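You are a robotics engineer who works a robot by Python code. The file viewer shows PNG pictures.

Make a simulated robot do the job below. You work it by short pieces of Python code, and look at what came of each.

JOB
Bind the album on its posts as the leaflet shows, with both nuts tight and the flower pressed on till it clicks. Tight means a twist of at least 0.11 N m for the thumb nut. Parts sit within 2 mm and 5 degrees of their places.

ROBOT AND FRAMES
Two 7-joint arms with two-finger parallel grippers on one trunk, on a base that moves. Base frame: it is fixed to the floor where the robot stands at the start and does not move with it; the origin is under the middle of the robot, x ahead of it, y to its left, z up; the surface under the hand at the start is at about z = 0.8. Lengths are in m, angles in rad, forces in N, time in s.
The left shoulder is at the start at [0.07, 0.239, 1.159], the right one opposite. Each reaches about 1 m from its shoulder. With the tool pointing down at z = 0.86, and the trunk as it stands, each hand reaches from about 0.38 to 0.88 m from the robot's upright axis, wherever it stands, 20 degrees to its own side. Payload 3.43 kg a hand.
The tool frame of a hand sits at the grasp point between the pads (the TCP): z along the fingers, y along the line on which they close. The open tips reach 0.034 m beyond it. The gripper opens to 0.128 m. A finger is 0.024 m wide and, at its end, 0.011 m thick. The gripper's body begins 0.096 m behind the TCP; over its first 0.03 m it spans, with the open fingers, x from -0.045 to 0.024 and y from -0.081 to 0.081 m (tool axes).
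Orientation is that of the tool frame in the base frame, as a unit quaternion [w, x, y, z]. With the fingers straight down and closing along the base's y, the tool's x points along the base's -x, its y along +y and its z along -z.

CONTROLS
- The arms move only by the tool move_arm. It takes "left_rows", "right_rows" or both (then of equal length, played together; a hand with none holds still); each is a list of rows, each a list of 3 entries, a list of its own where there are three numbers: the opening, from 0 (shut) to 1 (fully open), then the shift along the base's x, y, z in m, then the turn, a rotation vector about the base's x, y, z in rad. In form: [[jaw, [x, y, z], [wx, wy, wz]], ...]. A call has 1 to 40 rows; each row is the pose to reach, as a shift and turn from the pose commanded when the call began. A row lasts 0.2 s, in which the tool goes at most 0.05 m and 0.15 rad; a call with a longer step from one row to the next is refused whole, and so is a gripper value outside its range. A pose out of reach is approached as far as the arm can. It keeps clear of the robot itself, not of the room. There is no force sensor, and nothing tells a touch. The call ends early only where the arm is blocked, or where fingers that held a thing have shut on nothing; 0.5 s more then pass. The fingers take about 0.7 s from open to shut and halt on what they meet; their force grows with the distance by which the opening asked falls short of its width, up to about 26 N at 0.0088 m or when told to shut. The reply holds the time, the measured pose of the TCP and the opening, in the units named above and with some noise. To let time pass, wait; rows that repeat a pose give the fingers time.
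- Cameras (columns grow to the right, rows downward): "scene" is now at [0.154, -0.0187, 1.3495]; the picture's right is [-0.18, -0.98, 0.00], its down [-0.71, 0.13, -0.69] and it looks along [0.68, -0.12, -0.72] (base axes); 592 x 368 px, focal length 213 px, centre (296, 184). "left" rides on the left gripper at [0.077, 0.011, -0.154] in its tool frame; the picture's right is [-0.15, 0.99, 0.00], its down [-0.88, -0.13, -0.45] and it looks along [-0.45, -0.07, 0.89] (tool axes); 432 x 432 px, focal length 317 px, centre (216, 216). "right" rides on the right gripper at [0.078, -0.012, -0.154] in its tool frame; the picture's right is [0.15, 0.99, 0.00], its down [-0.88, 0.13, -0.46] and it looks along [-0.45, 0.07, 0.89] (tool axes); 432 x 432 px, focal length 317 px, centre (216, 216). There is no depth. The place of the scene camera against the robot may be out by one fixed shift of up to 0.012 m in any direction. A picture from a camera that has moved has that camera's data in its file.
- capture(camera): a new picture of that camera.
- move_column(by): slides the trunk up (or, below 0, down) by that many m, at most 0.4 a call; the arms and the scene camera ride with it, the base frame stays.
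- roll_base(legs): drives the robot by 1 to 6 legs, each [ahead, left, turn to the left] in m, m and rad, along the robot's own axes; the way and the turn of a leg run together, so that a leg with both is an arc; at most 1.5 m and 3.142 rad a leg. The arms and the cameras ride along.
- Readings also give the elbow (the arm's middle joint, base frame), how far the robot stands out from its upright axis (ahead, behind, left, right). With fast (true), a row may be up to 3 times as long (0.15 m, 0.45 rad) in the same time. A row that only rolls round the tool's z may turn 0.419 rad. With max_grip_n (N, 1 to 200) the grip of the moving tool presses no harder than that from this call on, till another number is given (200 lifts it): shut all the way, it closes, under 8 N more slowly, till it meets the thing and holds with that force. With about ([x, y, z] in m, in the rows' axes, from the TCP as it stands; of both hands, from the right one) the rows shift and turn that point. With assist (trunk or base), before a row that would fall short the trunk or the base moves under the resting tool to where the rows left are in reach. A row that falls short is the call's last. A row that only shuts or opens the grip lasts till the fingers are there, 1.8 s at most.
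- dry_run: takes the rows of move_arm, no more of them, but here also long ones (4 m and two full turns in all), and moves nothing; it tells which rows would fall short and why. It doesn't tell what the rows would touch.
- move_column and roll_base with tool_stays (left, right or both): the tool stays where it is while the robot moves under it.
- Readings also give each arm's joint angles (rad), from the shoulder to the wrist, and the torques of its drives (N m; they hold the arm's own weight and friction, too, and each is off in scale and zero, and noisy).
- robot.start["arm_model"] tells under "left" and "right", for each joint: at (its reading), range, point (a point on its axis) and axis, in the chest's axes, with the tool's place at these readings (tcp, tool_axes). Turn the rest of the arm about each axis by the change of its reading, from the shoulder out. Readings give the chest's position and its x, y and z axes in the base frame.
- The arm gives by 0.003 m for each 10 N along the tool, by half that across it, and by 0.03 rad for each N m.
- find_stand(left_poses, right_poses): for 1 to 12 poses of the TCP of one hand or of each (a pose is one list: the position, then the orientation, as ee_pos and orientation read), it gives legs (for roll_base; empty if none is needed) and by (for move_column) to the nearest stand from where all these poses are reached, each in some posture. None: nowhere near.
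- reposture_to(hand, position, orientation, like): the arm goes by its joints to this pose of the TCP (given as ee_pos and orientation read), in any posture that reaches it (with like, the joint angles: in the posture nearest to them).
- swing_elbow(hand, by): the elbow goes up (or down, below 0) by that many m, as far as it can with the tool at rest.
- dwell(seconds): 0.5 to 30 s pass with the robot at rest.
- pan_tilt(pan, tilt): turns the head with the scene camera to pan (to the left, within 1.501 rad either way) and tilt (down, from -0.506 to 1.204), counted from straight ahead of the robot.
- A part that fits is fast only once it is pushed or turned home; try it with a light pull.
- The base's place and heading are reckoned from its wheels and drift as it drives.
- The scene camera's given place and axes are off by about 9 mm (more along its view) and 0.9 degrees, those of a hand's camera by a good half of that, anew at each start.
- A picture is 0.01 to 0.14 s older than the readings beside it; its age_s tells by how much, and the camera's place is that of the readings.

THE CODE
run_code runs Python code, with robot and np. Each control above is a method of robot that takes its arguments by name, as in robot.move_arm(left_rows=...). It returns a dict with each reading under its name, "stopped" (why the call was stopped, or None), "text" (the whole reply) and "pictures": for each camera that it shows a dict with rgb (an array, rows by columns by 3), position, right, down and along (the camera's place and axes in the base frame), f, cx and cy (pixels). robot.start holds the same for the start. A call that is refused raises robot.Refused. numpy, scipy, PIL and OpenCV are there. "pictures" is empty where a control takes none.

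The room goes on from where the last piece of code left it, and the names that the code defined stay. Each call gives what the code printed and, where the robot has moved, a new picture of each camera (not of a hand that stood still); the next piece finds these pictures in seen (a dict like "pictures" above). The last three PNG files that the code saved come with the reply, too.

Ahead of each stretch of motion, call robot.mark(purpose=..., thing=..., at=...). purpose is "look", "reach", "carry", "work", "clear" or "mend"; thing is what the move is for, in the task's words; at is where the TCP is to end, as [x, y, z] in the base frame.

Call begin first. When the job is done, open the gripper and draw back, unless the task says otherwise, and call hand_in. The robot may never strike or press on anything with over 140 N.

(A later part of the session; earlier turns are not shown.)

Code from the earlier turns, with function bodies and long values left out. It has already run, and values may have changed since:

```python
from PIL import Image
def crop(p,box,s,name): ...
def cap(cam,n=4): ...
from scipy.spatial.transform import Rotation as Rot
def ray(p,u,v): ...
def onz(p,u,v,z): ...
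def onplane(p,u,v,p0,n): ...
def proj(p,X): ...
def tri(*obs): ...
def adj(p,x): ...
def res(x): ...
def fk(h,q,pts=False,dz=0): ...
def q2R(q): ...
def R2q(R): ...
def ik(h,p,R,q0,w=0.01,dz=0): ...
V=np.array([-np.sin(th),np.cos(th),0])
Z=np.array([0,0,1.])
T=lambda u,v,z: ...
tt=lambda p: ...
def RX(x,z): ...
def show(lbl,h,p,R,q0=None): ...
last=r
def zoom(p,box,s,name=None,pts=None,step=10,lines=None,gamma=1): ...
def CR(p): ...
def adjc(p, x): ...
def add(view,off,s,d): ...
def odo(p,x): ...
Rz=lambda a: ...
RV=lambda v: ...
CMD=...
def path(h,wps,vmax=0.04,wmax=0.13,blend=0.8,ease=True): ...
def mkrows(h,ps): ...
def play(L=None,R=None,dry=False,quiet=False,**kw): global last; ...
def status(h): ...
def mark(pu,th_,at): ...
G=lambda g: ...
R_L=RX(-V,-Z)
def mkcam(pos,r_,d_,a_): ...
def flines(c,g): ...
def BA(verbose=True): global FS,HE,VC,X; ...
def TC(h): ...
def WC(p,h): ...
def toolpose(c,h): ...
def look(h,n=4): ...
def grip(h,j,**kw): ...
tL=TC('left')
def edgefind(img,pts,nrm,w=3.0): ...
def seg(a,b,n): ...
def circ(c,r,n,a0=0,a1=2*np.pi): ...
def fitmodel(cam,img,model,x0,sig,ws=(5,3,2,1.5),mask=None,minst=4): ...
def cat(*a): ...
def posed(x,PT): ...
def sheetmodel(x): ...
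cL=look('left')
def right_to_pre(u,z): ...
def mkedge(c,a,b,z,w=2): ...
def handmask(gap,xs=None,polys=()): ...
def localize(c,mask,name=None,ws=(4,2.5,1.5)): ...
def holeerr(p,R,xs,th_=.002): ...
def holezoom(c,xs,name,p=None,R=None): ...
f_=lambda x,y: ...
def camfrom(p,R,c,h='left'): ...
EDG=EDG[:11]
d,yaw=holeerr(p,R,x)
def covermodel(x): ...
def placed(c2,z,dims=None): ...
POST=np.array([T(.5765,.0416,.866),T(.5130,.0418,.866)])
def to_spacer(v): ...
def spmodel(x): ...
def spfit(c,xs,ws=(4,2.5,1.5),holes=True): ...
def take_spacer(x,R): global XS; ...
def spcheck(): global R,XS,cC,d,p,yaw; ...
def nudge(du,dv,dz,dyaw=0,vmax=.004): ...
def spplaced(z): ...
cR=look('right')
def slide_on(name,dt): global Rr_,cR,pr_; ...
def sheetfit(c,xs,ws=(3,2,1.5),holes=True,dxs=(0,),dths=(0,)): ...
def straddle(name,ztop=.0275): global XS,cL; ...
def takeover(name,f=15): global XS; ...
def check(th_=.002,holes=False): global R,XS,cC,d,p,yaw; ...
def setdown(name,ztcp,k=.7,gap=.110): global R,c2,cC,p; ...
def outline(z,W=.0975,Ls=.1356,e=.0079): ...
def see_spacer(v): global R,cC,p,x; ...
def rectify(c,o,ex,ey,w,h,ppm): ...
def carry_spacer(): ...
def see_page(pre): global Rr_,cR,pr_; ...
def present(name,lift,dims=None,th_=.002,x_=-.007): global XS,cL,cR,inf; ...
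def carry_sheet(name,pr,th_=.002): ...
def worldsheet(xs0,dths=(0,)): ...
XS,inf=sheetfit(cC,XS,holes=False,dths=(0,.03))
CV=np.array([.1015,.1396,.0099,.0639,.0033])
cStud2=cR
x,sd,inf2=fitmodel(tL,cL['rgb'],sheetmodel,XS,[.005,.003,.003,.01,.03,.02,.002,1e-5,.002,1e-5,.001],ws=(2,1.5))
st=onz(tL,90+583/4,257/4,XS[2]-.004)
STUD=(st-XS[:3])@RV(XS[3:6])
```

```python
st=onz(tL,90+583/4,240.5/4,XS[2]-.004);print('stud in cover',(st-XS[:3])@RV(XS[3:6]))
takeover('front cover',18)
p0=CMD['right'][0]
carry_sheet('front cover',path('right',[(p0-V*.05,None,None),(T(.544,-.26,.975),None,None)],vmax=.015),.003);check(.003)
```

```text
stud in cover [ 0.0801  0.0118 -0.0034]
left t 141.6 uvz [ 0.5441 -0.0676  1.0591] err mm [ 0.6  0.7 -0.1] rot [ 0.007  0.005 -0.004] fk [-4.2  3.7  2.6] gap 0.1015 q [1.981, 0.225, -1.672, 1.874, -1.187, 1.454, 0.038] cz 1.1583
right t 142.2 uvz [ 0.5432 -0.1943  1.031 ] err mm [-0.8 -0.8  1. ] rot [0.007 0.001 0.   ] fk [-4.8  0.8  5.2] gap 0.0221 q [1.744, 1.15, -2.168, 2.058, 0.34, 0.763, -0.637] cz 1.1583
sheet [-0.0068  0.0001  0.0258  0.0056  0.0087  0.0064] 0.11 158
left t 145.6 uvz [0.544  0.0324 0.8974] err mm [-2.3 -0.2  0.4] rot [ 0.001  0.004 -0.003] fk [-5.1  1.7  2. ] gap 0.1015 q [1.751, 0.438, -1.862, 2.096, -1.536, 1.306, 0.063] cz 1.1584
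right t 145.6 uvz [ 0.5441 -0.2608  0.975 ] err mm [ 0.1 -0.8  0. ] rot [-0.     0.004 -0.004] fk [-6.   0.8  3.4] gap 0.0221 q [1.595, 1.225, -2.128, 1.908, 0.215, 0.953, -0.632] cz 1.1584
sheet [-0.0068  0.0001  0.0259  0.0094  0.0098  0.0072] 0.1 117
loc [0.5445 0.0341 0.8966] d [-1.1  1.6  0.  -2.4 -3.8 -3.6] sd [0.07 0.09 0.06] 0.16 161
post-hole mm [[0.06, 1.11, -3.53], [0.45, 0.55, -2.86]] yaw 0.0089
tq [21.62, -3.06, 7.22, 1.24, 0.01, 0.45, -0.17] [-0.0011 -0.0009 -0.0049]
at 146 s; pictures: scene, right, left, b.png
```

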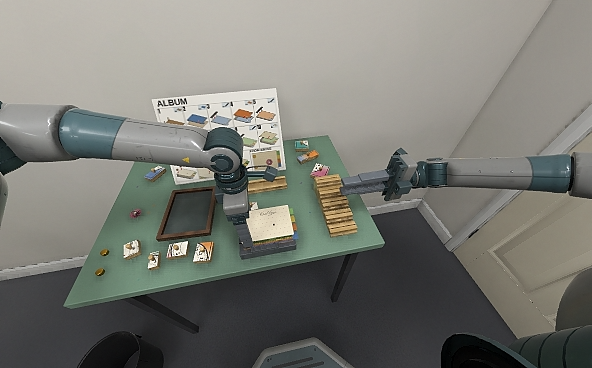

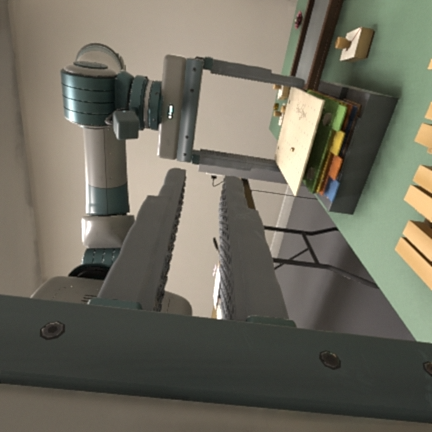

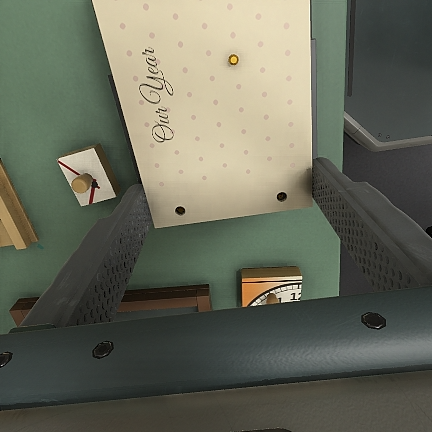

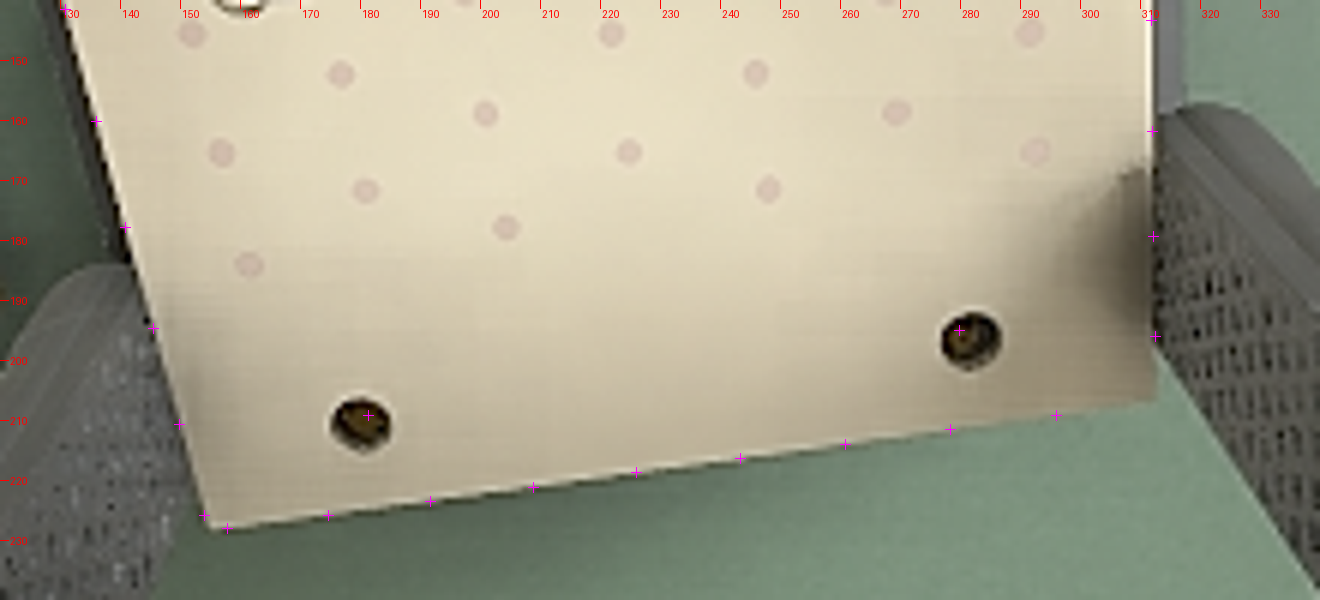

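```python
mark('carry','front cover',CMD['left'][0]-Z*.012)
nudge(.0001,.0009,-.007,.008);check(.003)
```

```text
left t 146.7 uvz [0.5442 0.0351 0.8891] err mm [-2.2  1.6 -0.9] rot [ 0.003  0.003 -0.001] fk [-4.5  2.5  2.3] gap 0.1015 q [1.74, 0.44, -1.869, 2.093, -1.548, 1.302, 0.07] cz 1.1584
sheet [-0.0068  0.0001  0.0258  0.0077  0.0083  0.0061] 0.1 118
loc [0.545  0.0353 0.8905] d [ 0.6 -0.4 -0.4 -1.1 -5.5 -0.3] sd [0.06 0.07 0.05] 0.2 172
post-hole mm [[-0.27, -0.63, 2.6], [0.13, -0.32, 3.02]] yaw -0.0048
tq [21.41, -1.77, 7.21, 1.43, -0.05, 0.25, -0.21] [0.0045 0.0012 0.0078]
at 147 s; pictures: scene, left, b.png
```

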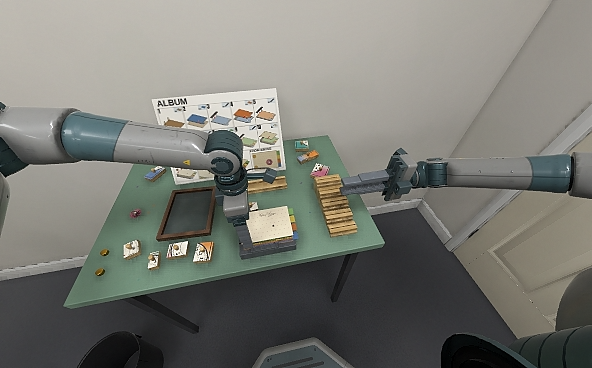

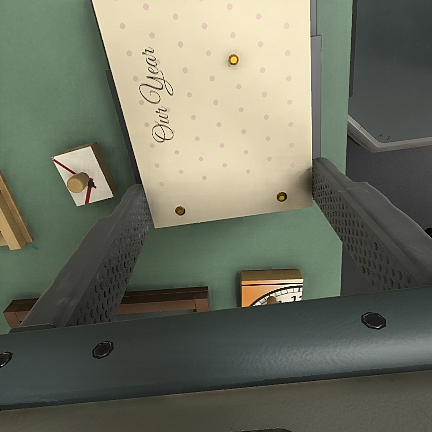

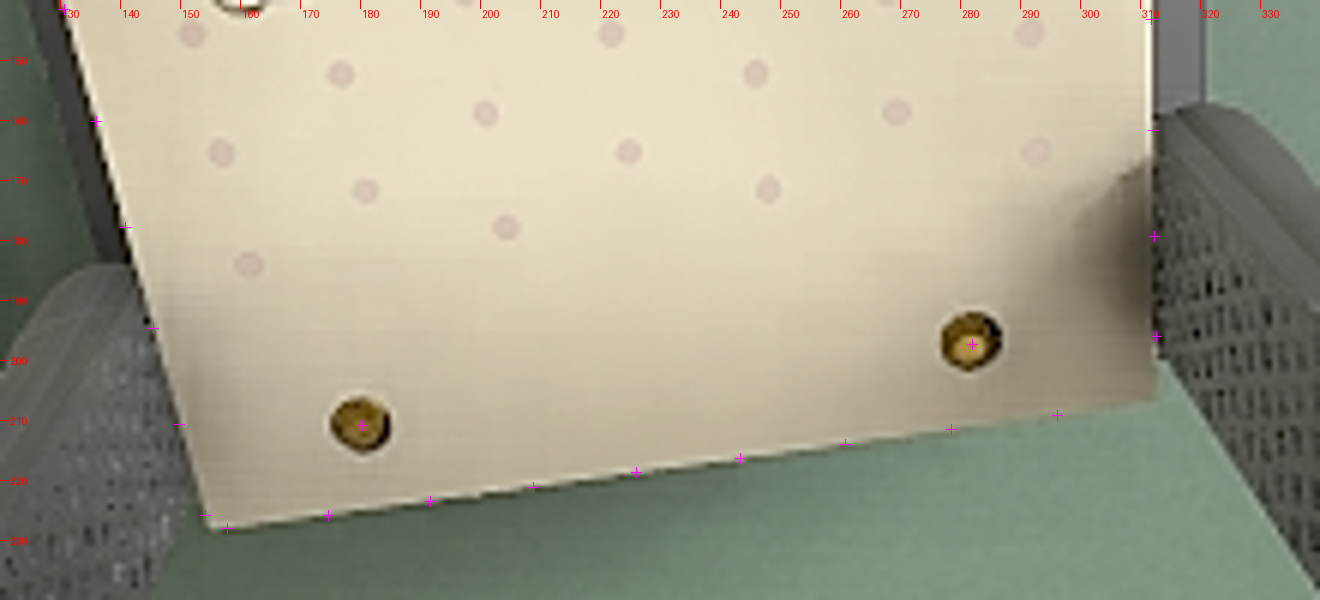

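```python
nudge(.0001,-.0003,-.0058,-.002);check(.003)
```

```text
left t 147.5 uvz [0.5448 0.033  0.8839] err mm [-1.7 -0.2 -0.3] rot [0.003 0.003 0.001] fk [-4.8  2.   3.5] gap 0.1015 q [1.733, 0.436, -1.874, 2.091, -1.557, 1.299, 0.072] cz 1.1584
sheet [-0.0068  0.0001  0.0258  0.0072  0.0083  0.0062] 0.1 118
loc [0.5449 0.0344 0.8859] d [ 1.   0.2  0.4 -0.9 -4.8 -0.1] sd [0.06 0.07 0.05] 0.19 175
post-hole mm [[-0.25, 0.25, 7.14], [0.15, 0.48, 7.65]] yaw -0.0037
tq [21.47, -1.94, 7.5, 1.61, -0.07, 0.22, -0.27] [ 0.0046 -0.0008  0.0068]
at 148 s; pictures: scene, left, b.png
```

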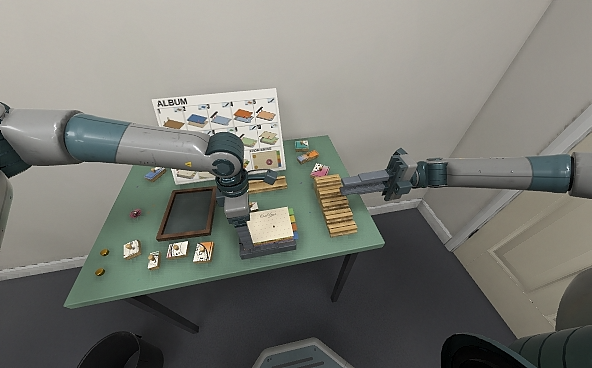

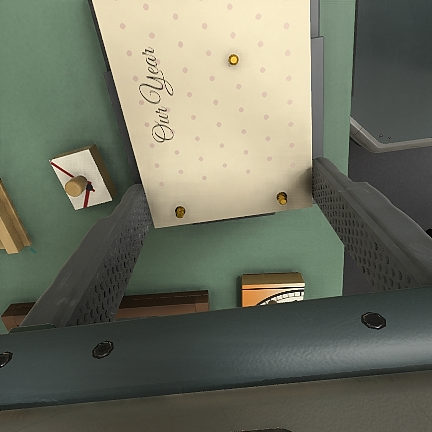

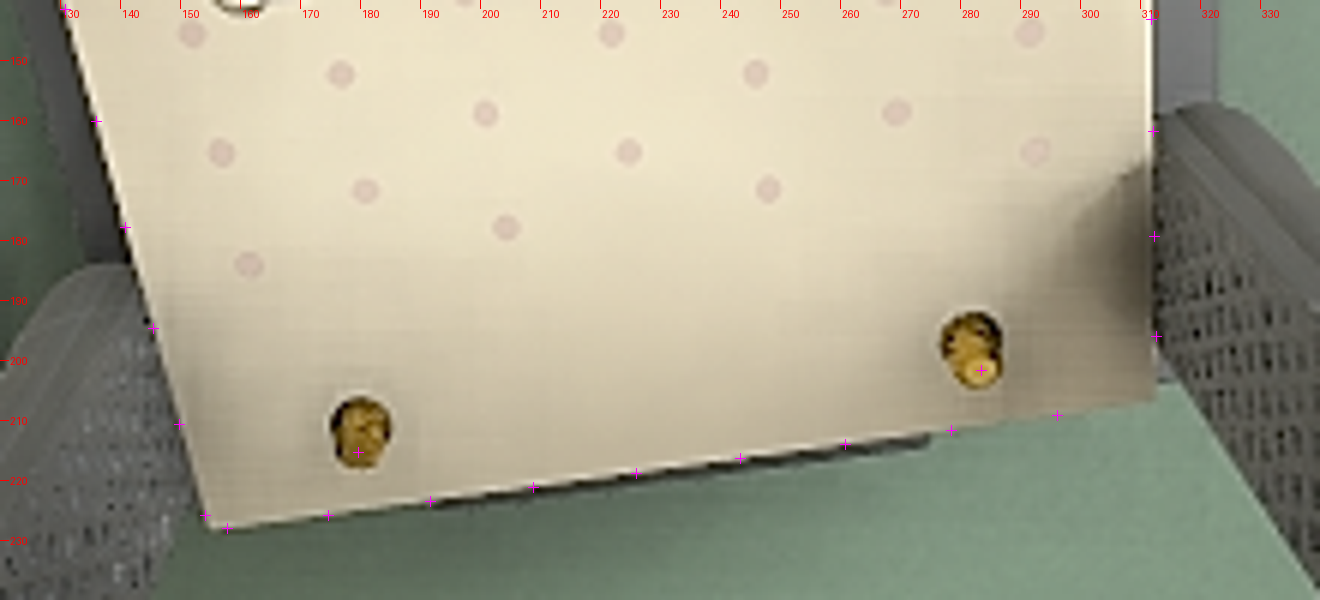

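```python
mark('clear','front cover',CMD['left'][0]);grip('left',G(.114))
cC=look('left');p,R=localize(cC,handmask(.114,XS));c2=camfrom(p,R,cC);x0=XS.copy();x0[2]+=.001;x,inf=worldsheet(x0)
COVER=(p+R@x[:3],R@RV(x[3:6]));print('stud',tt(COVER[0]+COVER[1]@STUD))
holezoom(cC,x,'b.png',p,R);cCov=c2
cR=look('right');zoom(cR,(270,70,400,220),8).rotate(-90,expand=True).save('a.png')
S3=look('scene');zoom(S3,(70,190,180,300),9,'c.png')
for k,qs in(('S0',[(165.4,221.8),(169.6,207.4)]),): print([tt(onz(VC[k],*q,.807)) for q in qs])
print(tt(onz(VC['L0'],353,155,.807)),tt(tri((VC['L0'],309.6,258.4),(VC['L1'],1468/3.5,130+175/3.5))[0]))
```

```text
left t 148.1 uvz [0.5451 0.0351 0.8839] err mm [-1.4  1.9 -0.3] rot [ 0.005 -0.004  0.001] fk [-5.   2.7  2.1] gap 0.1135 q [1.731, 0.438, -1.876, 2.096, -1.567, 1.297, 0.079] cz 1.1584
loc [0.545  0.0348 0.8847] d [ 0.7  0.2 -0.1 -1.4 -4.6 -0.5] sd [0.06 0.06 0.05] 0.21 177
sheet [-0.0065  0.0001  0.0249 -0.0001  0.0032  0.0065] 0.1 120
world origin [0.545  0.0414 0.8598] rot [ 0.0008 -0.006   0.0006]
post-hole mm [[-0.42, 0.18, 7.0], [-0.02, 0.42, 7.38]] yaw -0.0037
stud [ 0.5331 -0.0388  0.8633]
[array([0.521 , 0.4394, 0.807 ]), array([0.5789, 0.4498, 0.807 ])]
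[0.5205 0.4389 0.807 ] [0.7102 0.4044 0.8092]
at 148 s; pictures: scene, left, b.png, a.png, c.png
```

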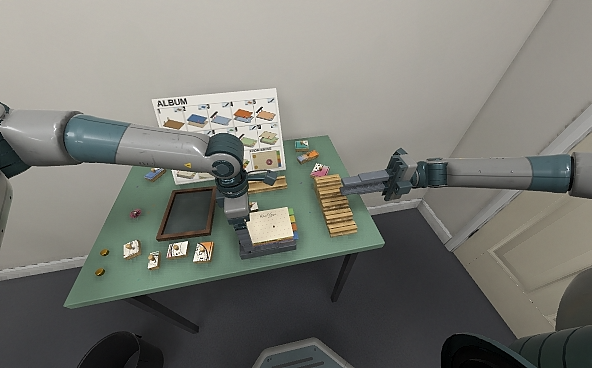

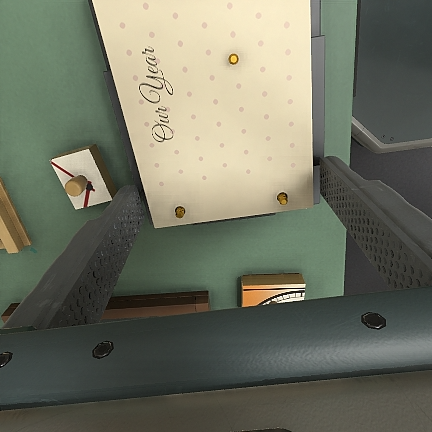

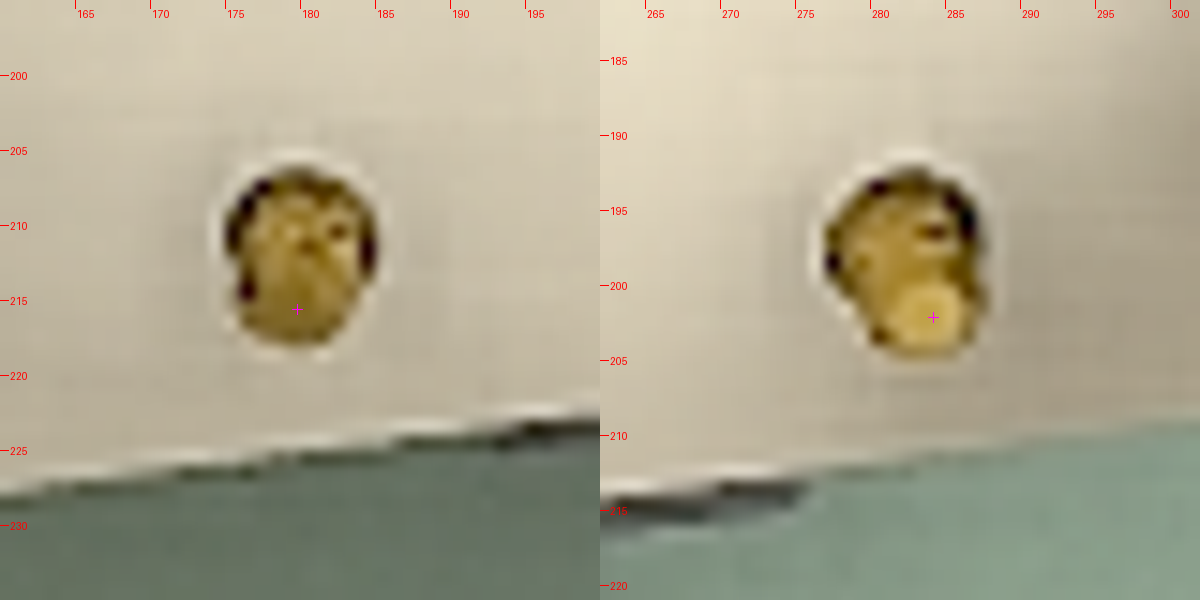

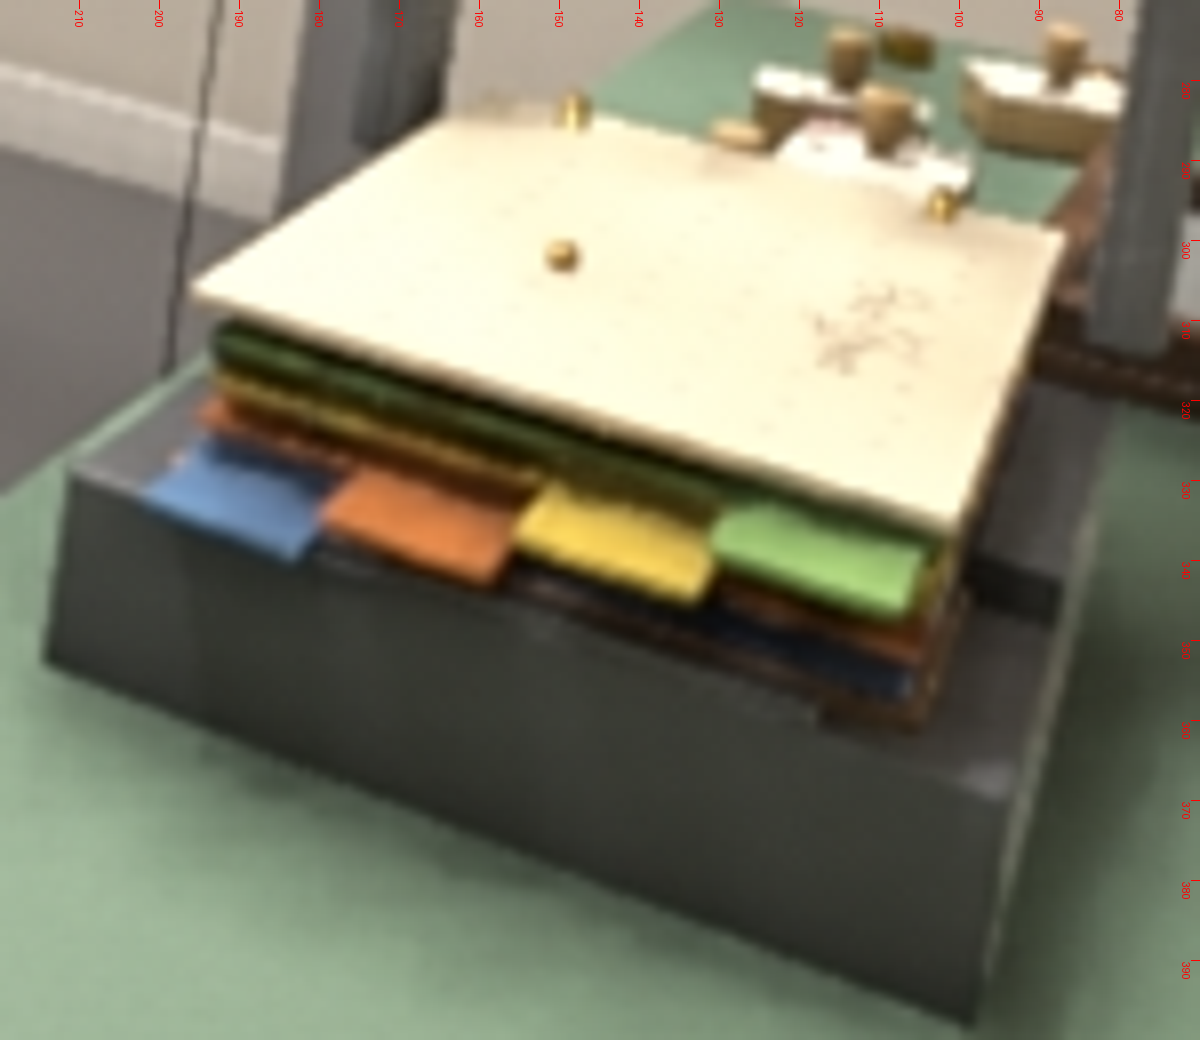

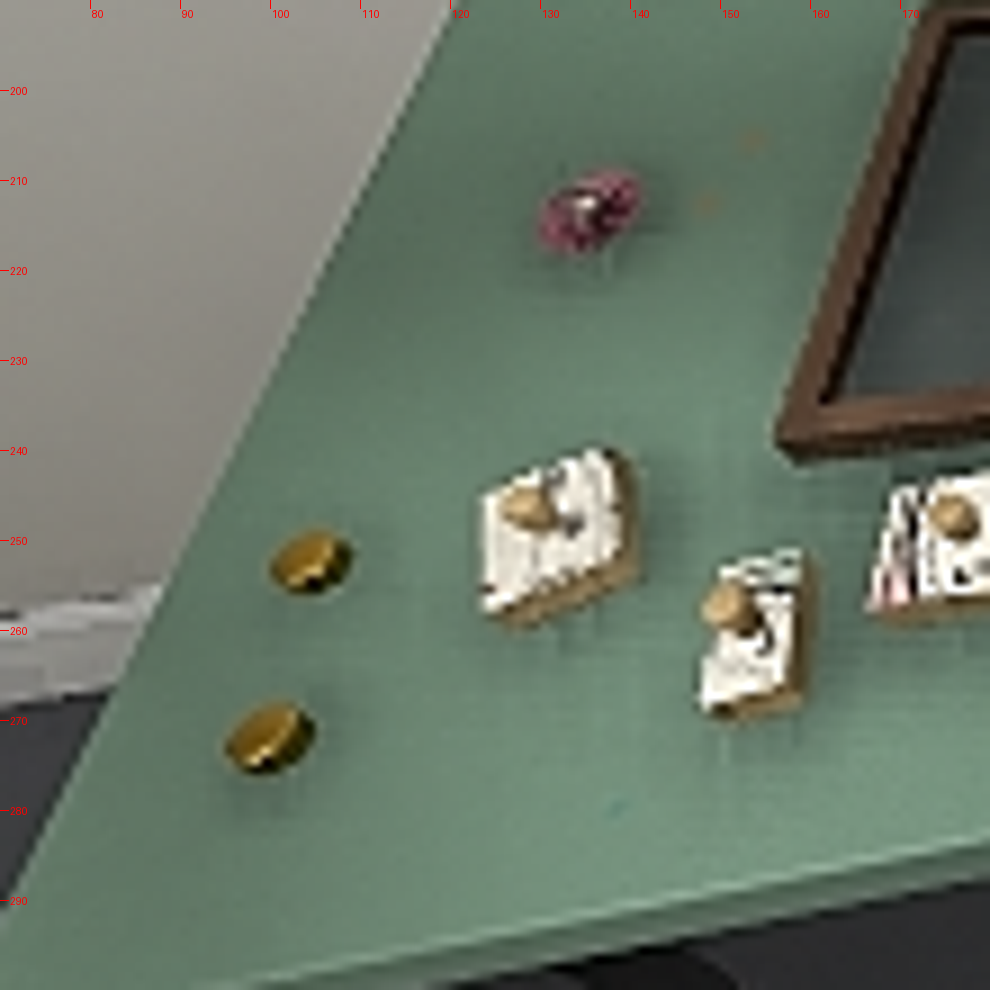

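```python
YW=lambda a:Rz(a)@R_L
p0=CMD['left'][0];PN=T(.5205+.0015,.439-.001,.858)
mark('reach','thumb nut',T(.522,.438,.835))
pl=path('left',[(p0+Z*.04,R_L,None),(PN+Z*.055-V*.02,YW(1.4),G(.04)),(PN,None,None)],vmax=.04,wmax=.14)
play(L=pl)
cN=look('left',8);p,R=toolpose(cN,'left');print(tt(p))
q=proj(cN,T(.5205,.439,.807));zoom(cN,(q[0]-40,q[1]-35,q[0]+40,q[1]+35),14,'a.png',pts=[q],step=5,gamma=.7)
```

```text
left t 152.2 uvz [0.5202 0.4393 0.8574] err mm [-1.8  1.3 -0.6] rot [ 0.002 -0.002  0.003] fk [-4.2  1.2  1.4] gap 0.0401 q [1.81, 1.381, -2.033, 2.073, -1.646, 1.347, 0.529] cz 1.1592
[0.5205 0.4376 0.8586]
at 152 s; pictures: scene, left, a.png
```

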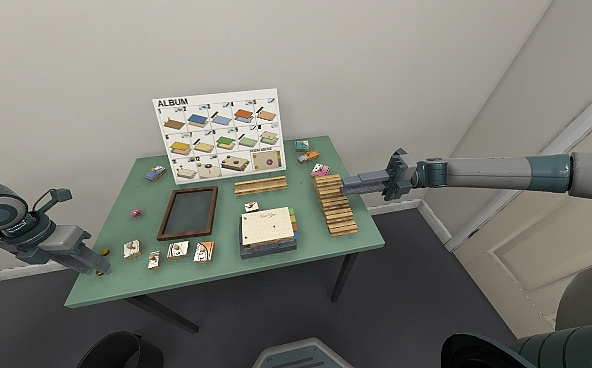

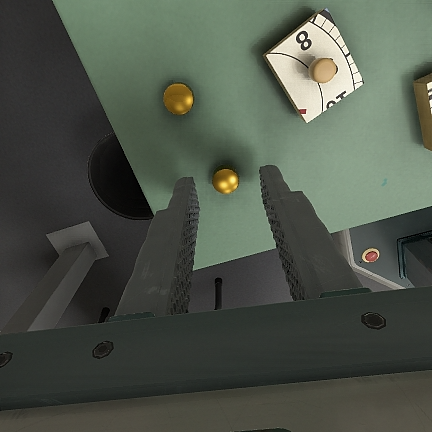

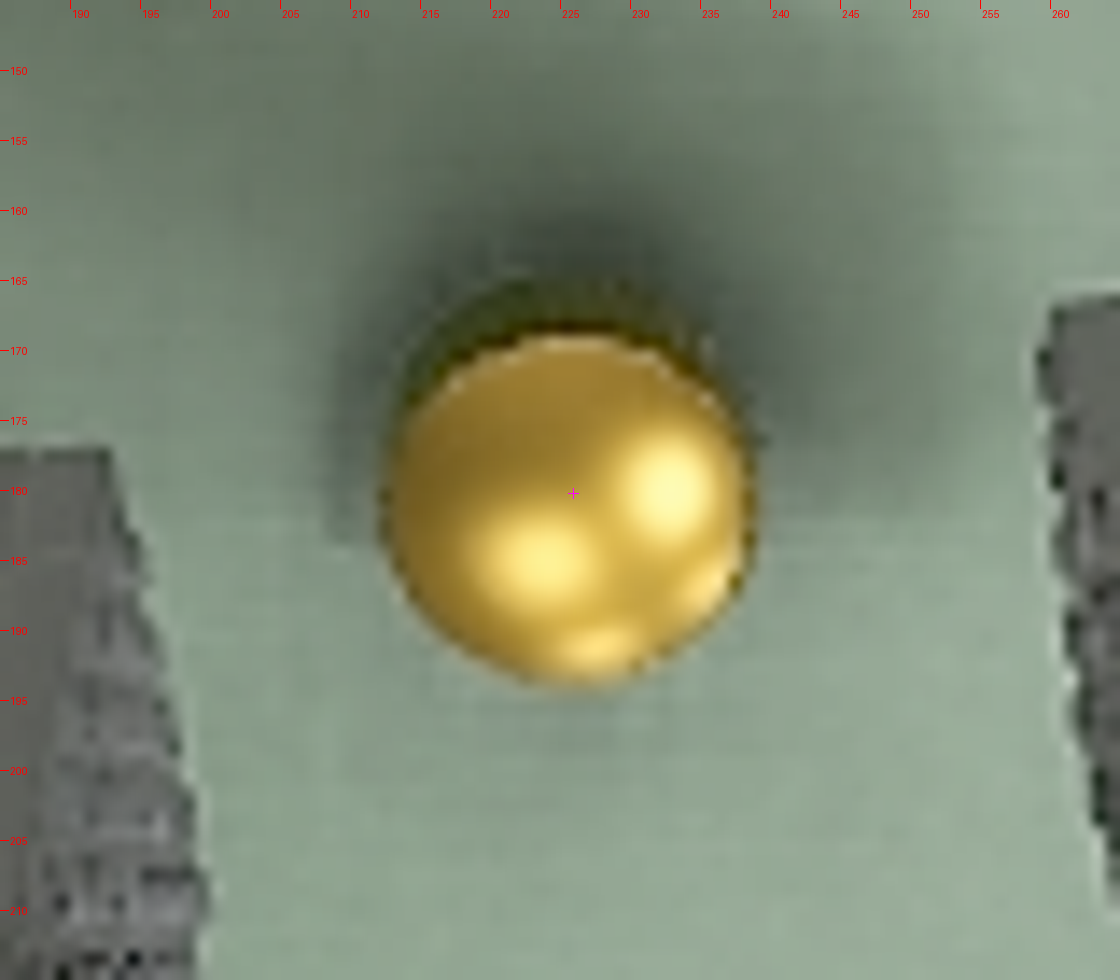

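```python
def nutfit(c,x0,sig,ws=(3,2,1.5),name='a.png',a0=0,a1=2*np.pi,mask=None):
    m=lambda x:circ(x[:3],x[3],48,a0,a1)
    x,sd,inf=fitmodel(tL,c['rgb'],m,x0,sig,ws=ws,mask=mask);print('nut',x,sd,round(inf['med'],2),inf['n'])
    q=proj(tL,x[:3])
    if name: zoom(c,(q[0]-40,q[1]-35,q[0]+40,q[1]+30),12,name,pts=inf['uv'][::2],step=5,gamma=.7)
    return x
xn=nutfit(cN,np.r_[onz(tL,225.6,181.5,.050),.009],[.002,.002,1e-5,.001],name=None)
xn2=nutfit(cN,np.r_[onz(tL,178,99,.050),.009],[.002,.002,1e-5,.001],name=None);NUT2=p+R@xn2[:3];print(tt(NUT2))
PG=CMD['left'][0]+R@np.array([xn[0],xn[1],.0225])
play(L=path('left',[(PG,None,G(.028))],vmax=.012))
cN2=look('left',8);p,R=toolpose(cN2,'left');print(tt(p))
xn=nutfit(cN2,[0,0,.0275,xn[3]],[.003,.003,.003,1e-5],ws=(4,3,2,1.5))
```

```text
nut [-0.0006 -0.0019  0.05    0.0089] [0. 0. 0. 0.] 0.21 47
nut [ 0.0563 -0.0224  0.05    0.009 ] [0. 0. 0. 0.] 0.1 48
[0.58   0.4503 0.8088]
left t 153.4 uvz [0.5215 0.4419 0.835 ] err mm [-0.3  2.  -0.5] rot [ 0.002 -0.002  0.003] fk [-3.5  2.3  1.6] gap 0.0291 q [1.763, 1.372, -2.046, 2.053, -1.676, 1.299, 0.524] cz 1.1592
[0.5205 0.442  0.8363]
nut [-0.0004  0.0014  0.0274  0.0089] [0.0003 0.     0.0007 0.    ] 0.23 48
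at 153 s; pictures: scene, left, a.png
```

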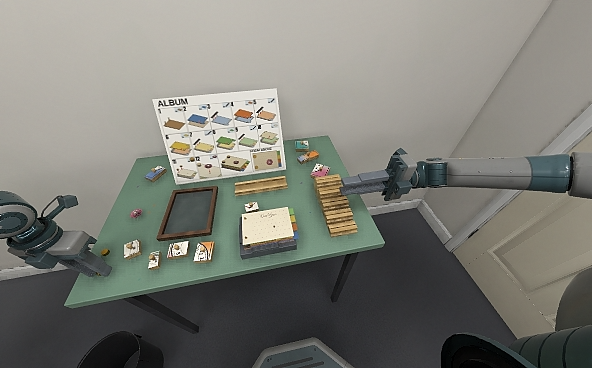

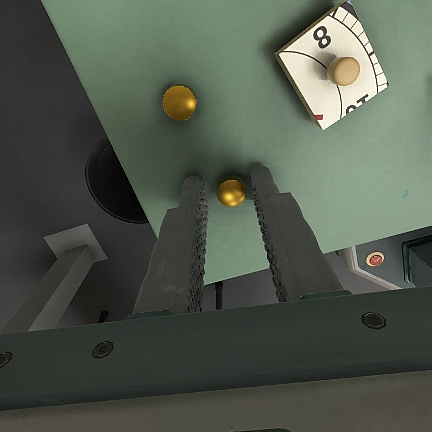

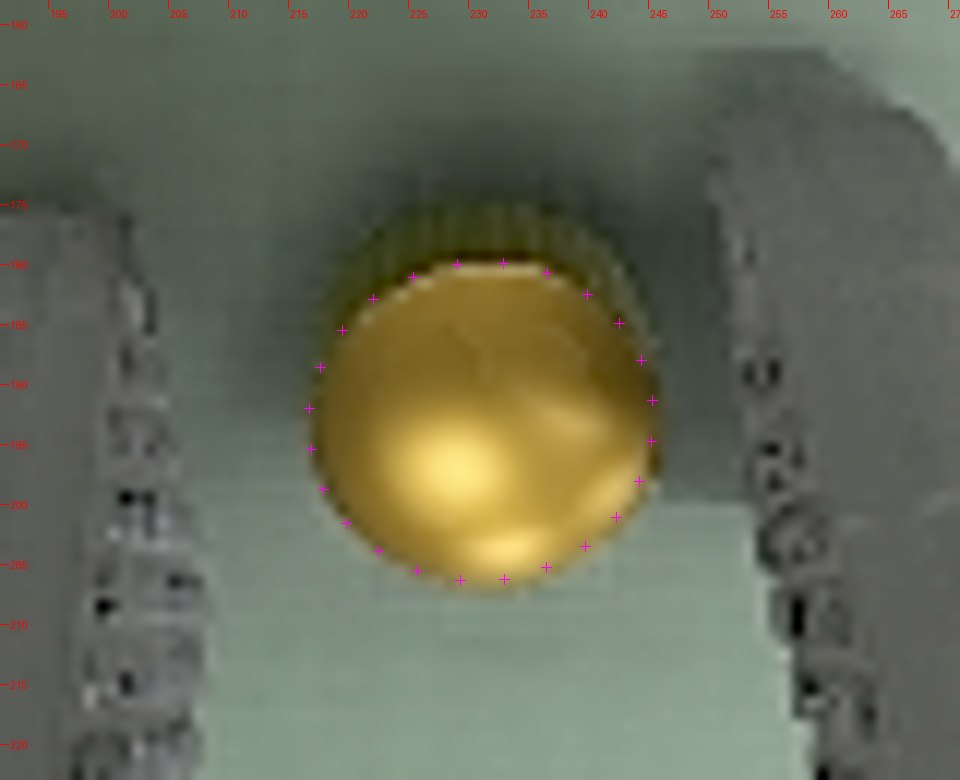

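```python
grip('left',0.0,max_grip_n=15)
cN3=look('left',8)
xn=nutfit(cN3,[0,0,.0268,.009],[.003,.003,1e-5,.0005],ws=(4,3,2,1.5))
print('front bottom',onz(tL,230.7,174.3,.036))
assert .015<last['left_finger_gap']<.02
def carry_nut(i,yw):
    p0=CMD['left'][0];PB=POST[i]+T(.0014,-.0018,.036+.003)
    mark('carry','thumb nut',PB)
    play(L=path('left',[(p0+Z*.05,None,None),(p0+Z*.085-V*.05,None,None),(PB+Z*.02+V*.01,YW(yw),None),(PB,None,None)],vmax=.032,wmax=.14))
carry_nut(1,2.65)
cC=look('left',8);cR=look('right',8)
p,R=localize(cC,handmask(.018),'b.png');print('post in tool',(POST[1]-p)@R)
zoom(cR,(250,110,320,180),14).rotate(-90,expand=True).save('c.png')
```

```text
left t 154.6 uvz [0.5211 0.4419 0.8351] err mm [-0.7  1.9 -0.4] rot [-0.     0.004  0.001] fk [-3.5  1.4  1.7] gap 0.0173 q [1.763, 1.37, -2.046, 2.053, -1.674, 1.3, 0.522] cz 1.1592
nut [-0.0001 -0.0001  0.0268  0.009 ] [0.0001 0.     0.     0.    ] 0.44 46
front bottom [0.0089 0.0027 0.036 ]
left t 159.3 uvz [0.5136 0.0423 0.9063] err mm [-0.8  2.3  1.3] rot [ 0.003  0.002 -0.002] fk [-4.6  3.1  4.3] gap 0.017 q [1.806, 0.452, -1.892, 2.201, -1.525, 1.274, 2.791] cz 1.1582
loc [0.5134 0.0421 0.9078] d [ 0.6 -0.   0.5  3.6 -0.6 -5.7] sd [0.1 0.1 0.1] 0.22 229
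post in tool [-0.0007  0.0001  0.0418]
at 159 s; pictures: scene, left, a.png, b.png, c.png
```

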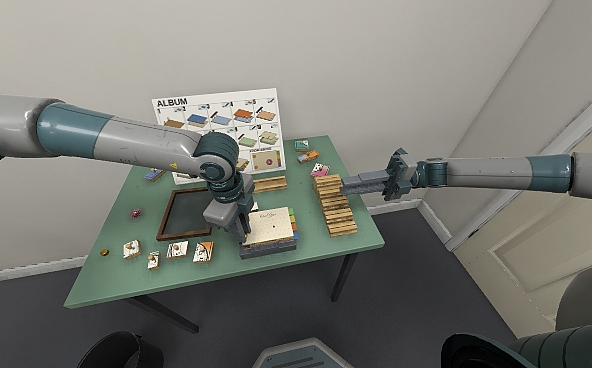

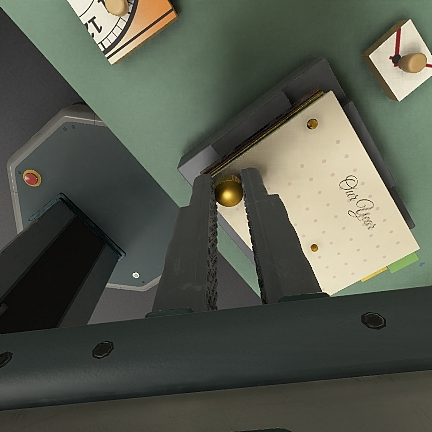

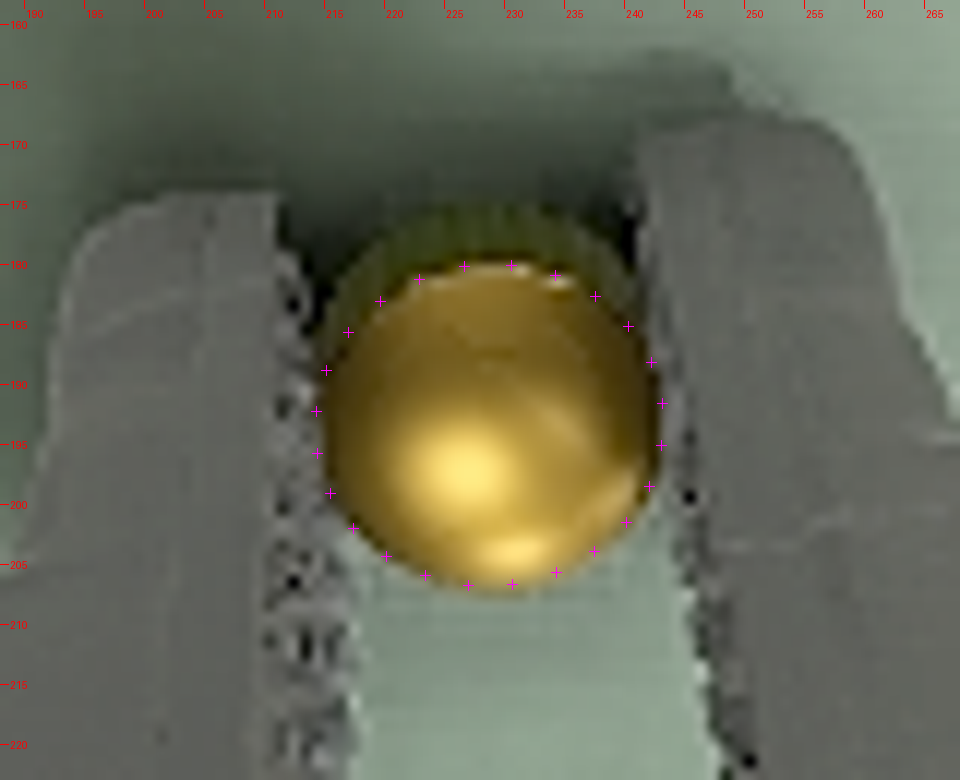

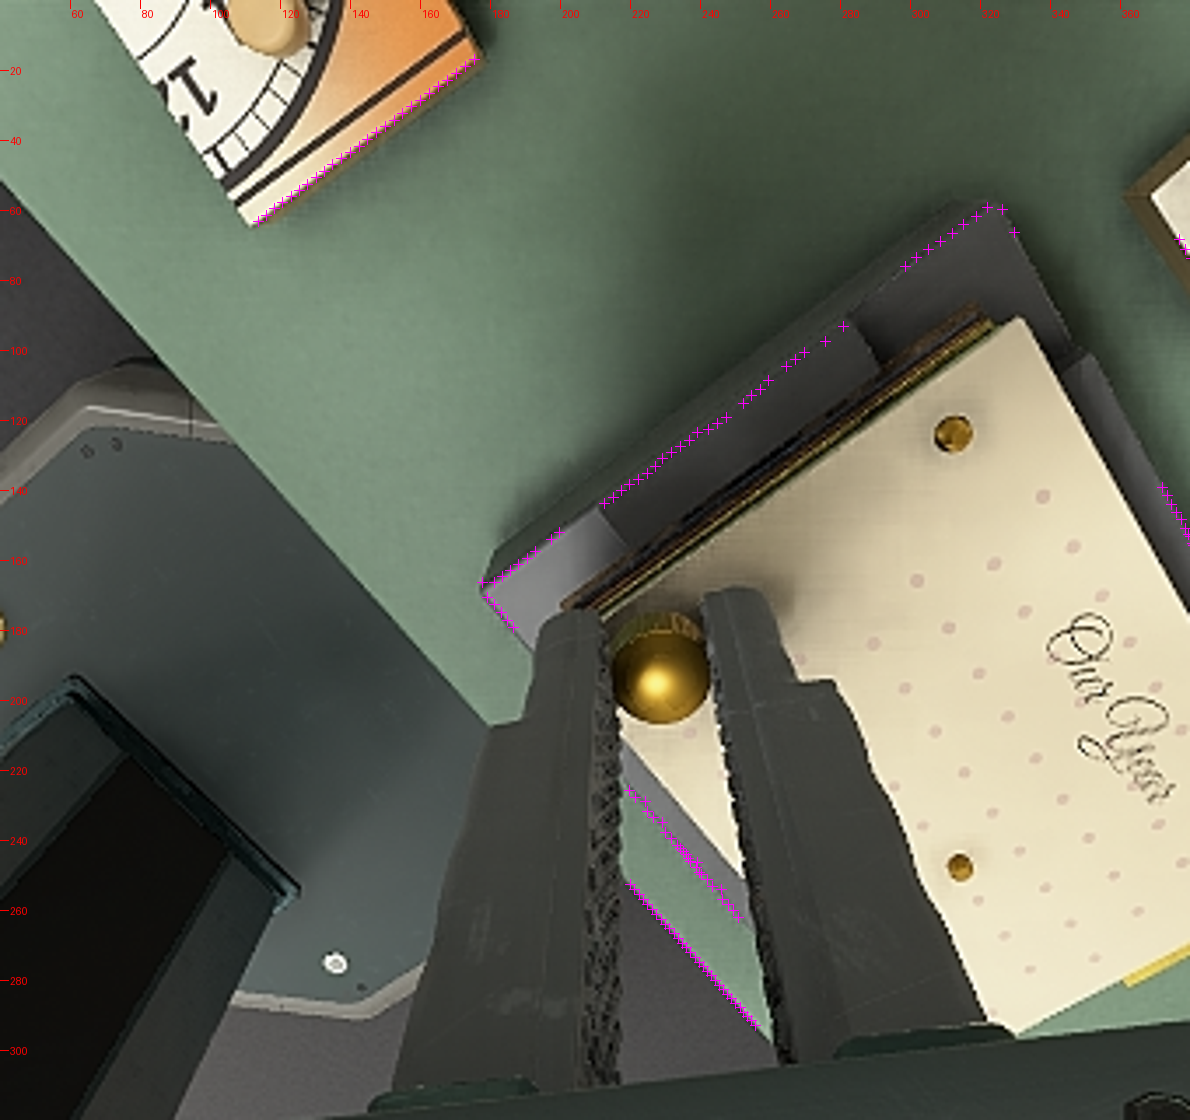

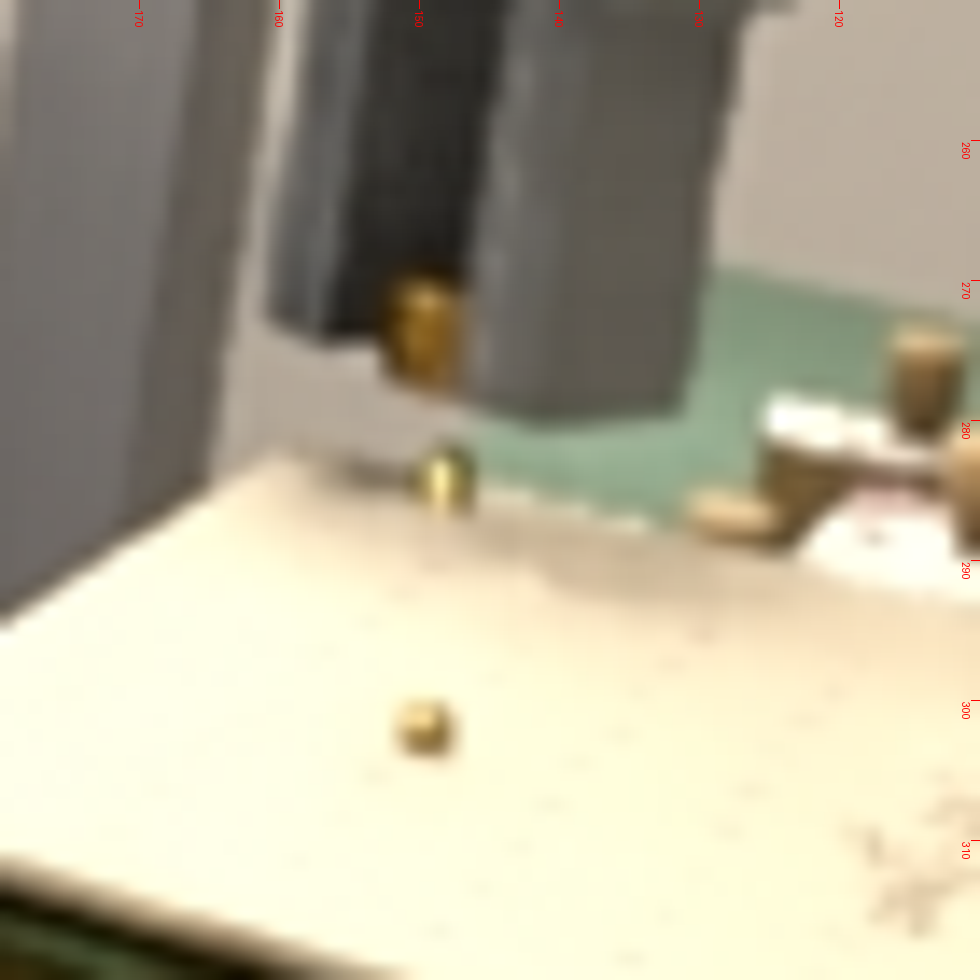

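```python
W_,Ls_,e_=CV[:3];cvp=T(.545,.0414,.8597)
cv=lambda a,b:cvp+R_L@np.array([a,b,0])
CEDG=[np.array([cv(-e_+.002,-W_/2),cv(Ls_-e_-.002,-W_/2)]),np.array([cv(-e_+.002,W_/2),cv(Ls_-e_-.002,W_/2)]),np.array([cv(-e_,-W_/2+.002),cv(-e_,W_/2-.002)]),np.array([cv(Ls_-e_,-W_/2+.002),cv(Ls_-e_,W_/2-.002)])]
JEDG=list(EDG);PSTUD=cv(.0801,.0118)+Z*.0035
nutpoly=np.r_[circ([0,0,.026],.0095,12)[0],circ([0,0,.037],.0095,12)[0]]
def loc2(c,gap,edges,polys=(nutpoly,),name=None):
    global EDG
    EDG=edges;r=localize(c,handmask(gap,polys=polys),name,ws=(3,2,1.3));EDG=JEDG;return r
for ed in(CEDG,CEDG+JEDG):
    p,R=loc2(cC,.018,ed,name='b.png');print('post in tool',(POST[1]-p)@R,tt(Rot.from_matrix(R@CMD['left'][1].T).as_rotvec()))
    c2=camfrom(p,R,cC);print(proj(c2,POST[0]),proj(c2,PSTUD))
im=Image.new('RGB',(1200,600))
for i,P_ in enumerate([POST[0],PSTUD]):
    q=proj(c2,P_).round();im.paste(zoom(cC,(q[0]-15,q[1]-15,q[0]+15,q[1]+15),20,step=5,pts=[proj(c2,P_),proj(c2,[P_[0],P_[1],.8597])]),(600*i,0))
im.save('a.png')
```

```text
loc [0.5127 0.0418 0.907 ] d [-0.1 -0.3 -0.3 -5.9  0.2  0.9] sd [0.09 0.04 0.12] 0.1 157
post in tool [0.0002 0.0002 0.041 ] [-0.0015  0.0012 -0.0018]
[313.8725 125.2085] [315.0655 249.1116]
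loc [0.5123 0.0418 0.9087] d [-0.5 -0.2  1.4  3.7 -4.3  1.8] sd [0.05 0.04 0.07] 0.2 370
post in tool [-0.      0.0008  0.0427] [ 0.0087 -0.0014 -0.0009]
[313.9677 124.9575] [315.3766 248.7138]
at 159 s; pictures: b.png, a.png
```

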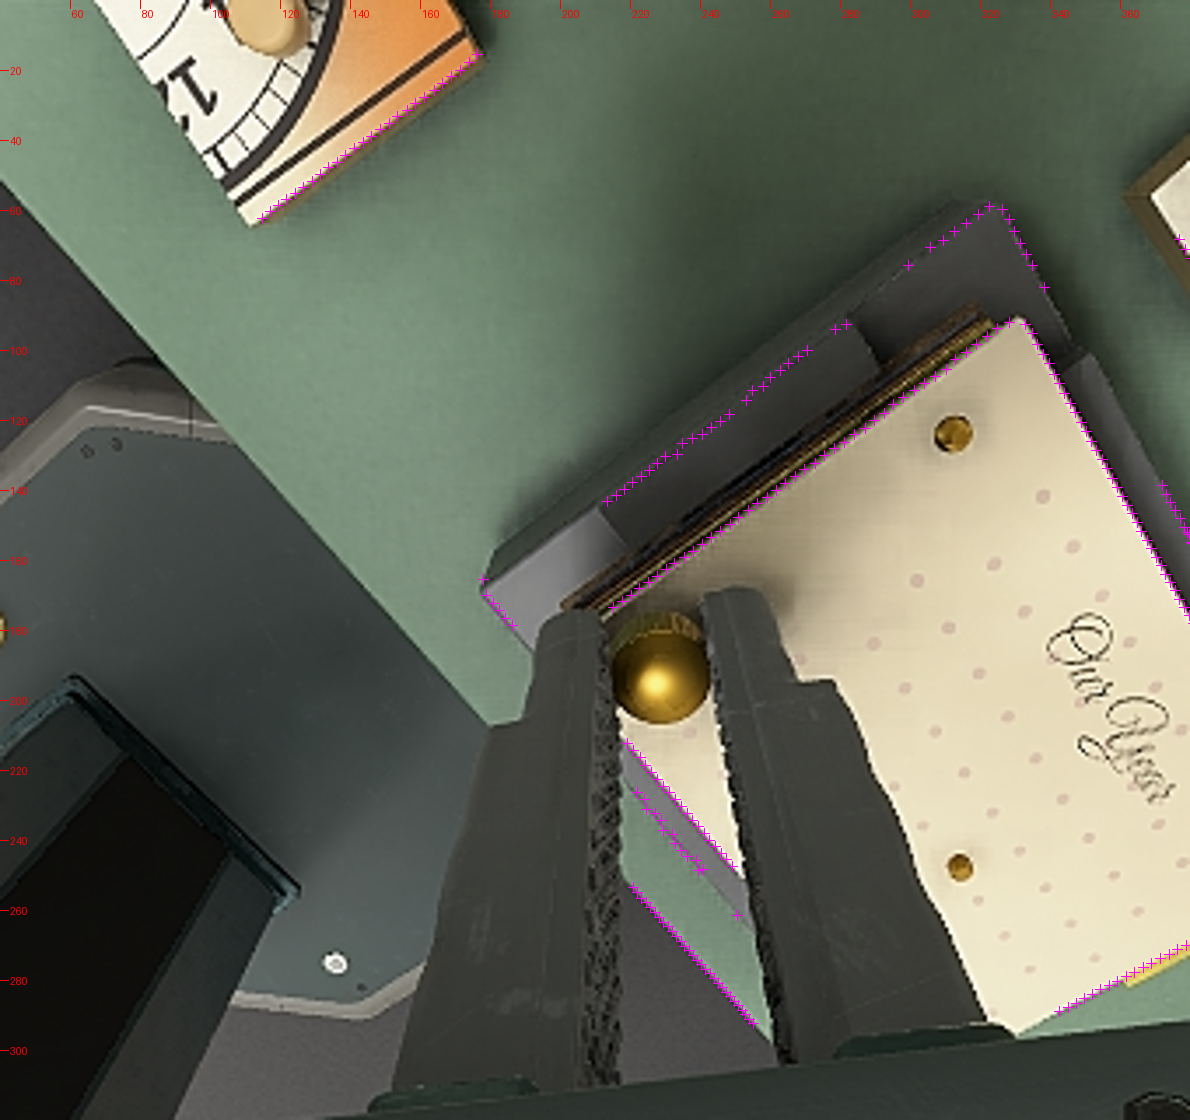

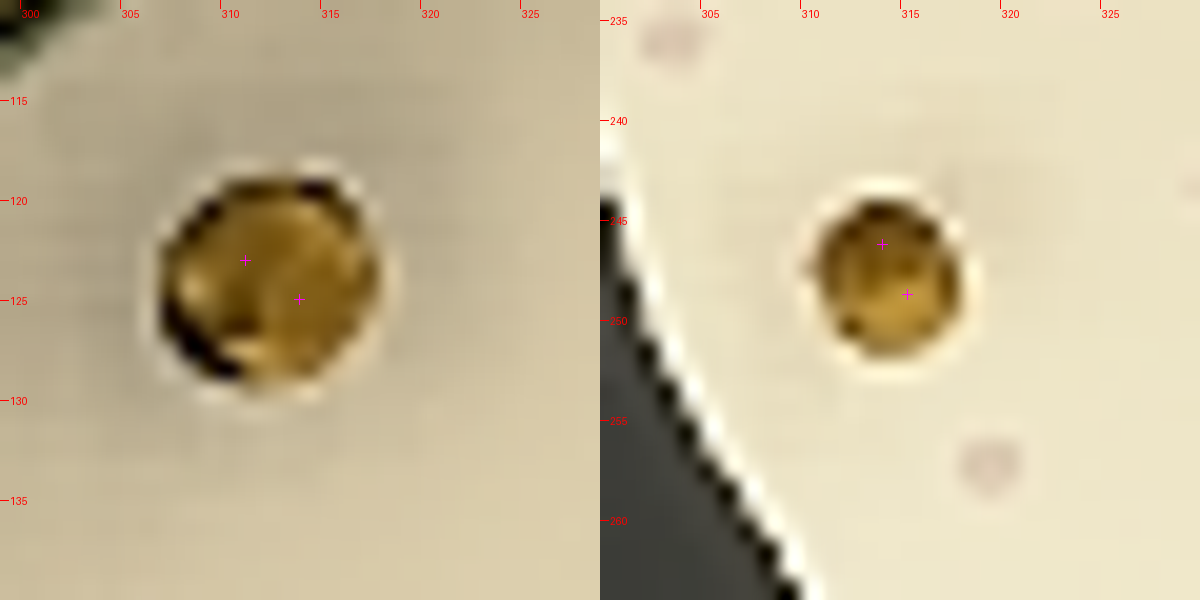

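```python
def ncheck(i,gap=.018,pic=True,zr=.0268):
    global cC,p,R,c2,xn,d
    cC=look('left',6);p,R=loc2(cC,gap,CEDG);c2=camfrom(p,R,cC);pt=(POST[i]-p)@R
    d=tt(POST[i]-(p+R@np.array([0,0,.034])));print('post in tool',pt,'d mm',(1e3*d).round(2),'z-cmd',round(1e3*(p[2]-CMD['left'][0][2]),2),'tq',last['left_joint torques'])
    xn=nutfit(cC,[0,0,zr,.009],[.003,.003,1e-5,1e-5],ws=(3,2,1.5),name='a.png' if pic else None)
mark('carry','thumb nut',CMD['left'][0]-Z*.007)
nudge(.0002,.0001,-.0065);ncheck(1)
```

```text
left t 160.4 uvz [0.5131 0.0408 0.9005] err mm [-1.5  0.7  2. ] rot [ 0.003  0.002 -0.002] fk [-4.   2.9  3.4] gap 0.017 q [1.794, 0.449, -1.901, 2.197, -1.541, 1.269, 2.794] cz 1.1582
loc [0.5133 0.0415 0.8998] d [-0.3  0.4 -0.3 -3.7  0.7  1.8] sd [0.09 0.04 0.11] 0.09 151
post in tool [ 0.0002 -0.0004  0.0338] d mm [-0.27  0.37  0.15] z-cmd 1.35 tq [20.89, -1.79, 6.74, 1.86, -0.1, 0.4, -0.16]
nut [-0.0001 -0.0001  0.0268  0.009 ] [0. 0. 0. 0.] 0.1 46
at 160 s; pictures: scene, left, a.png
```

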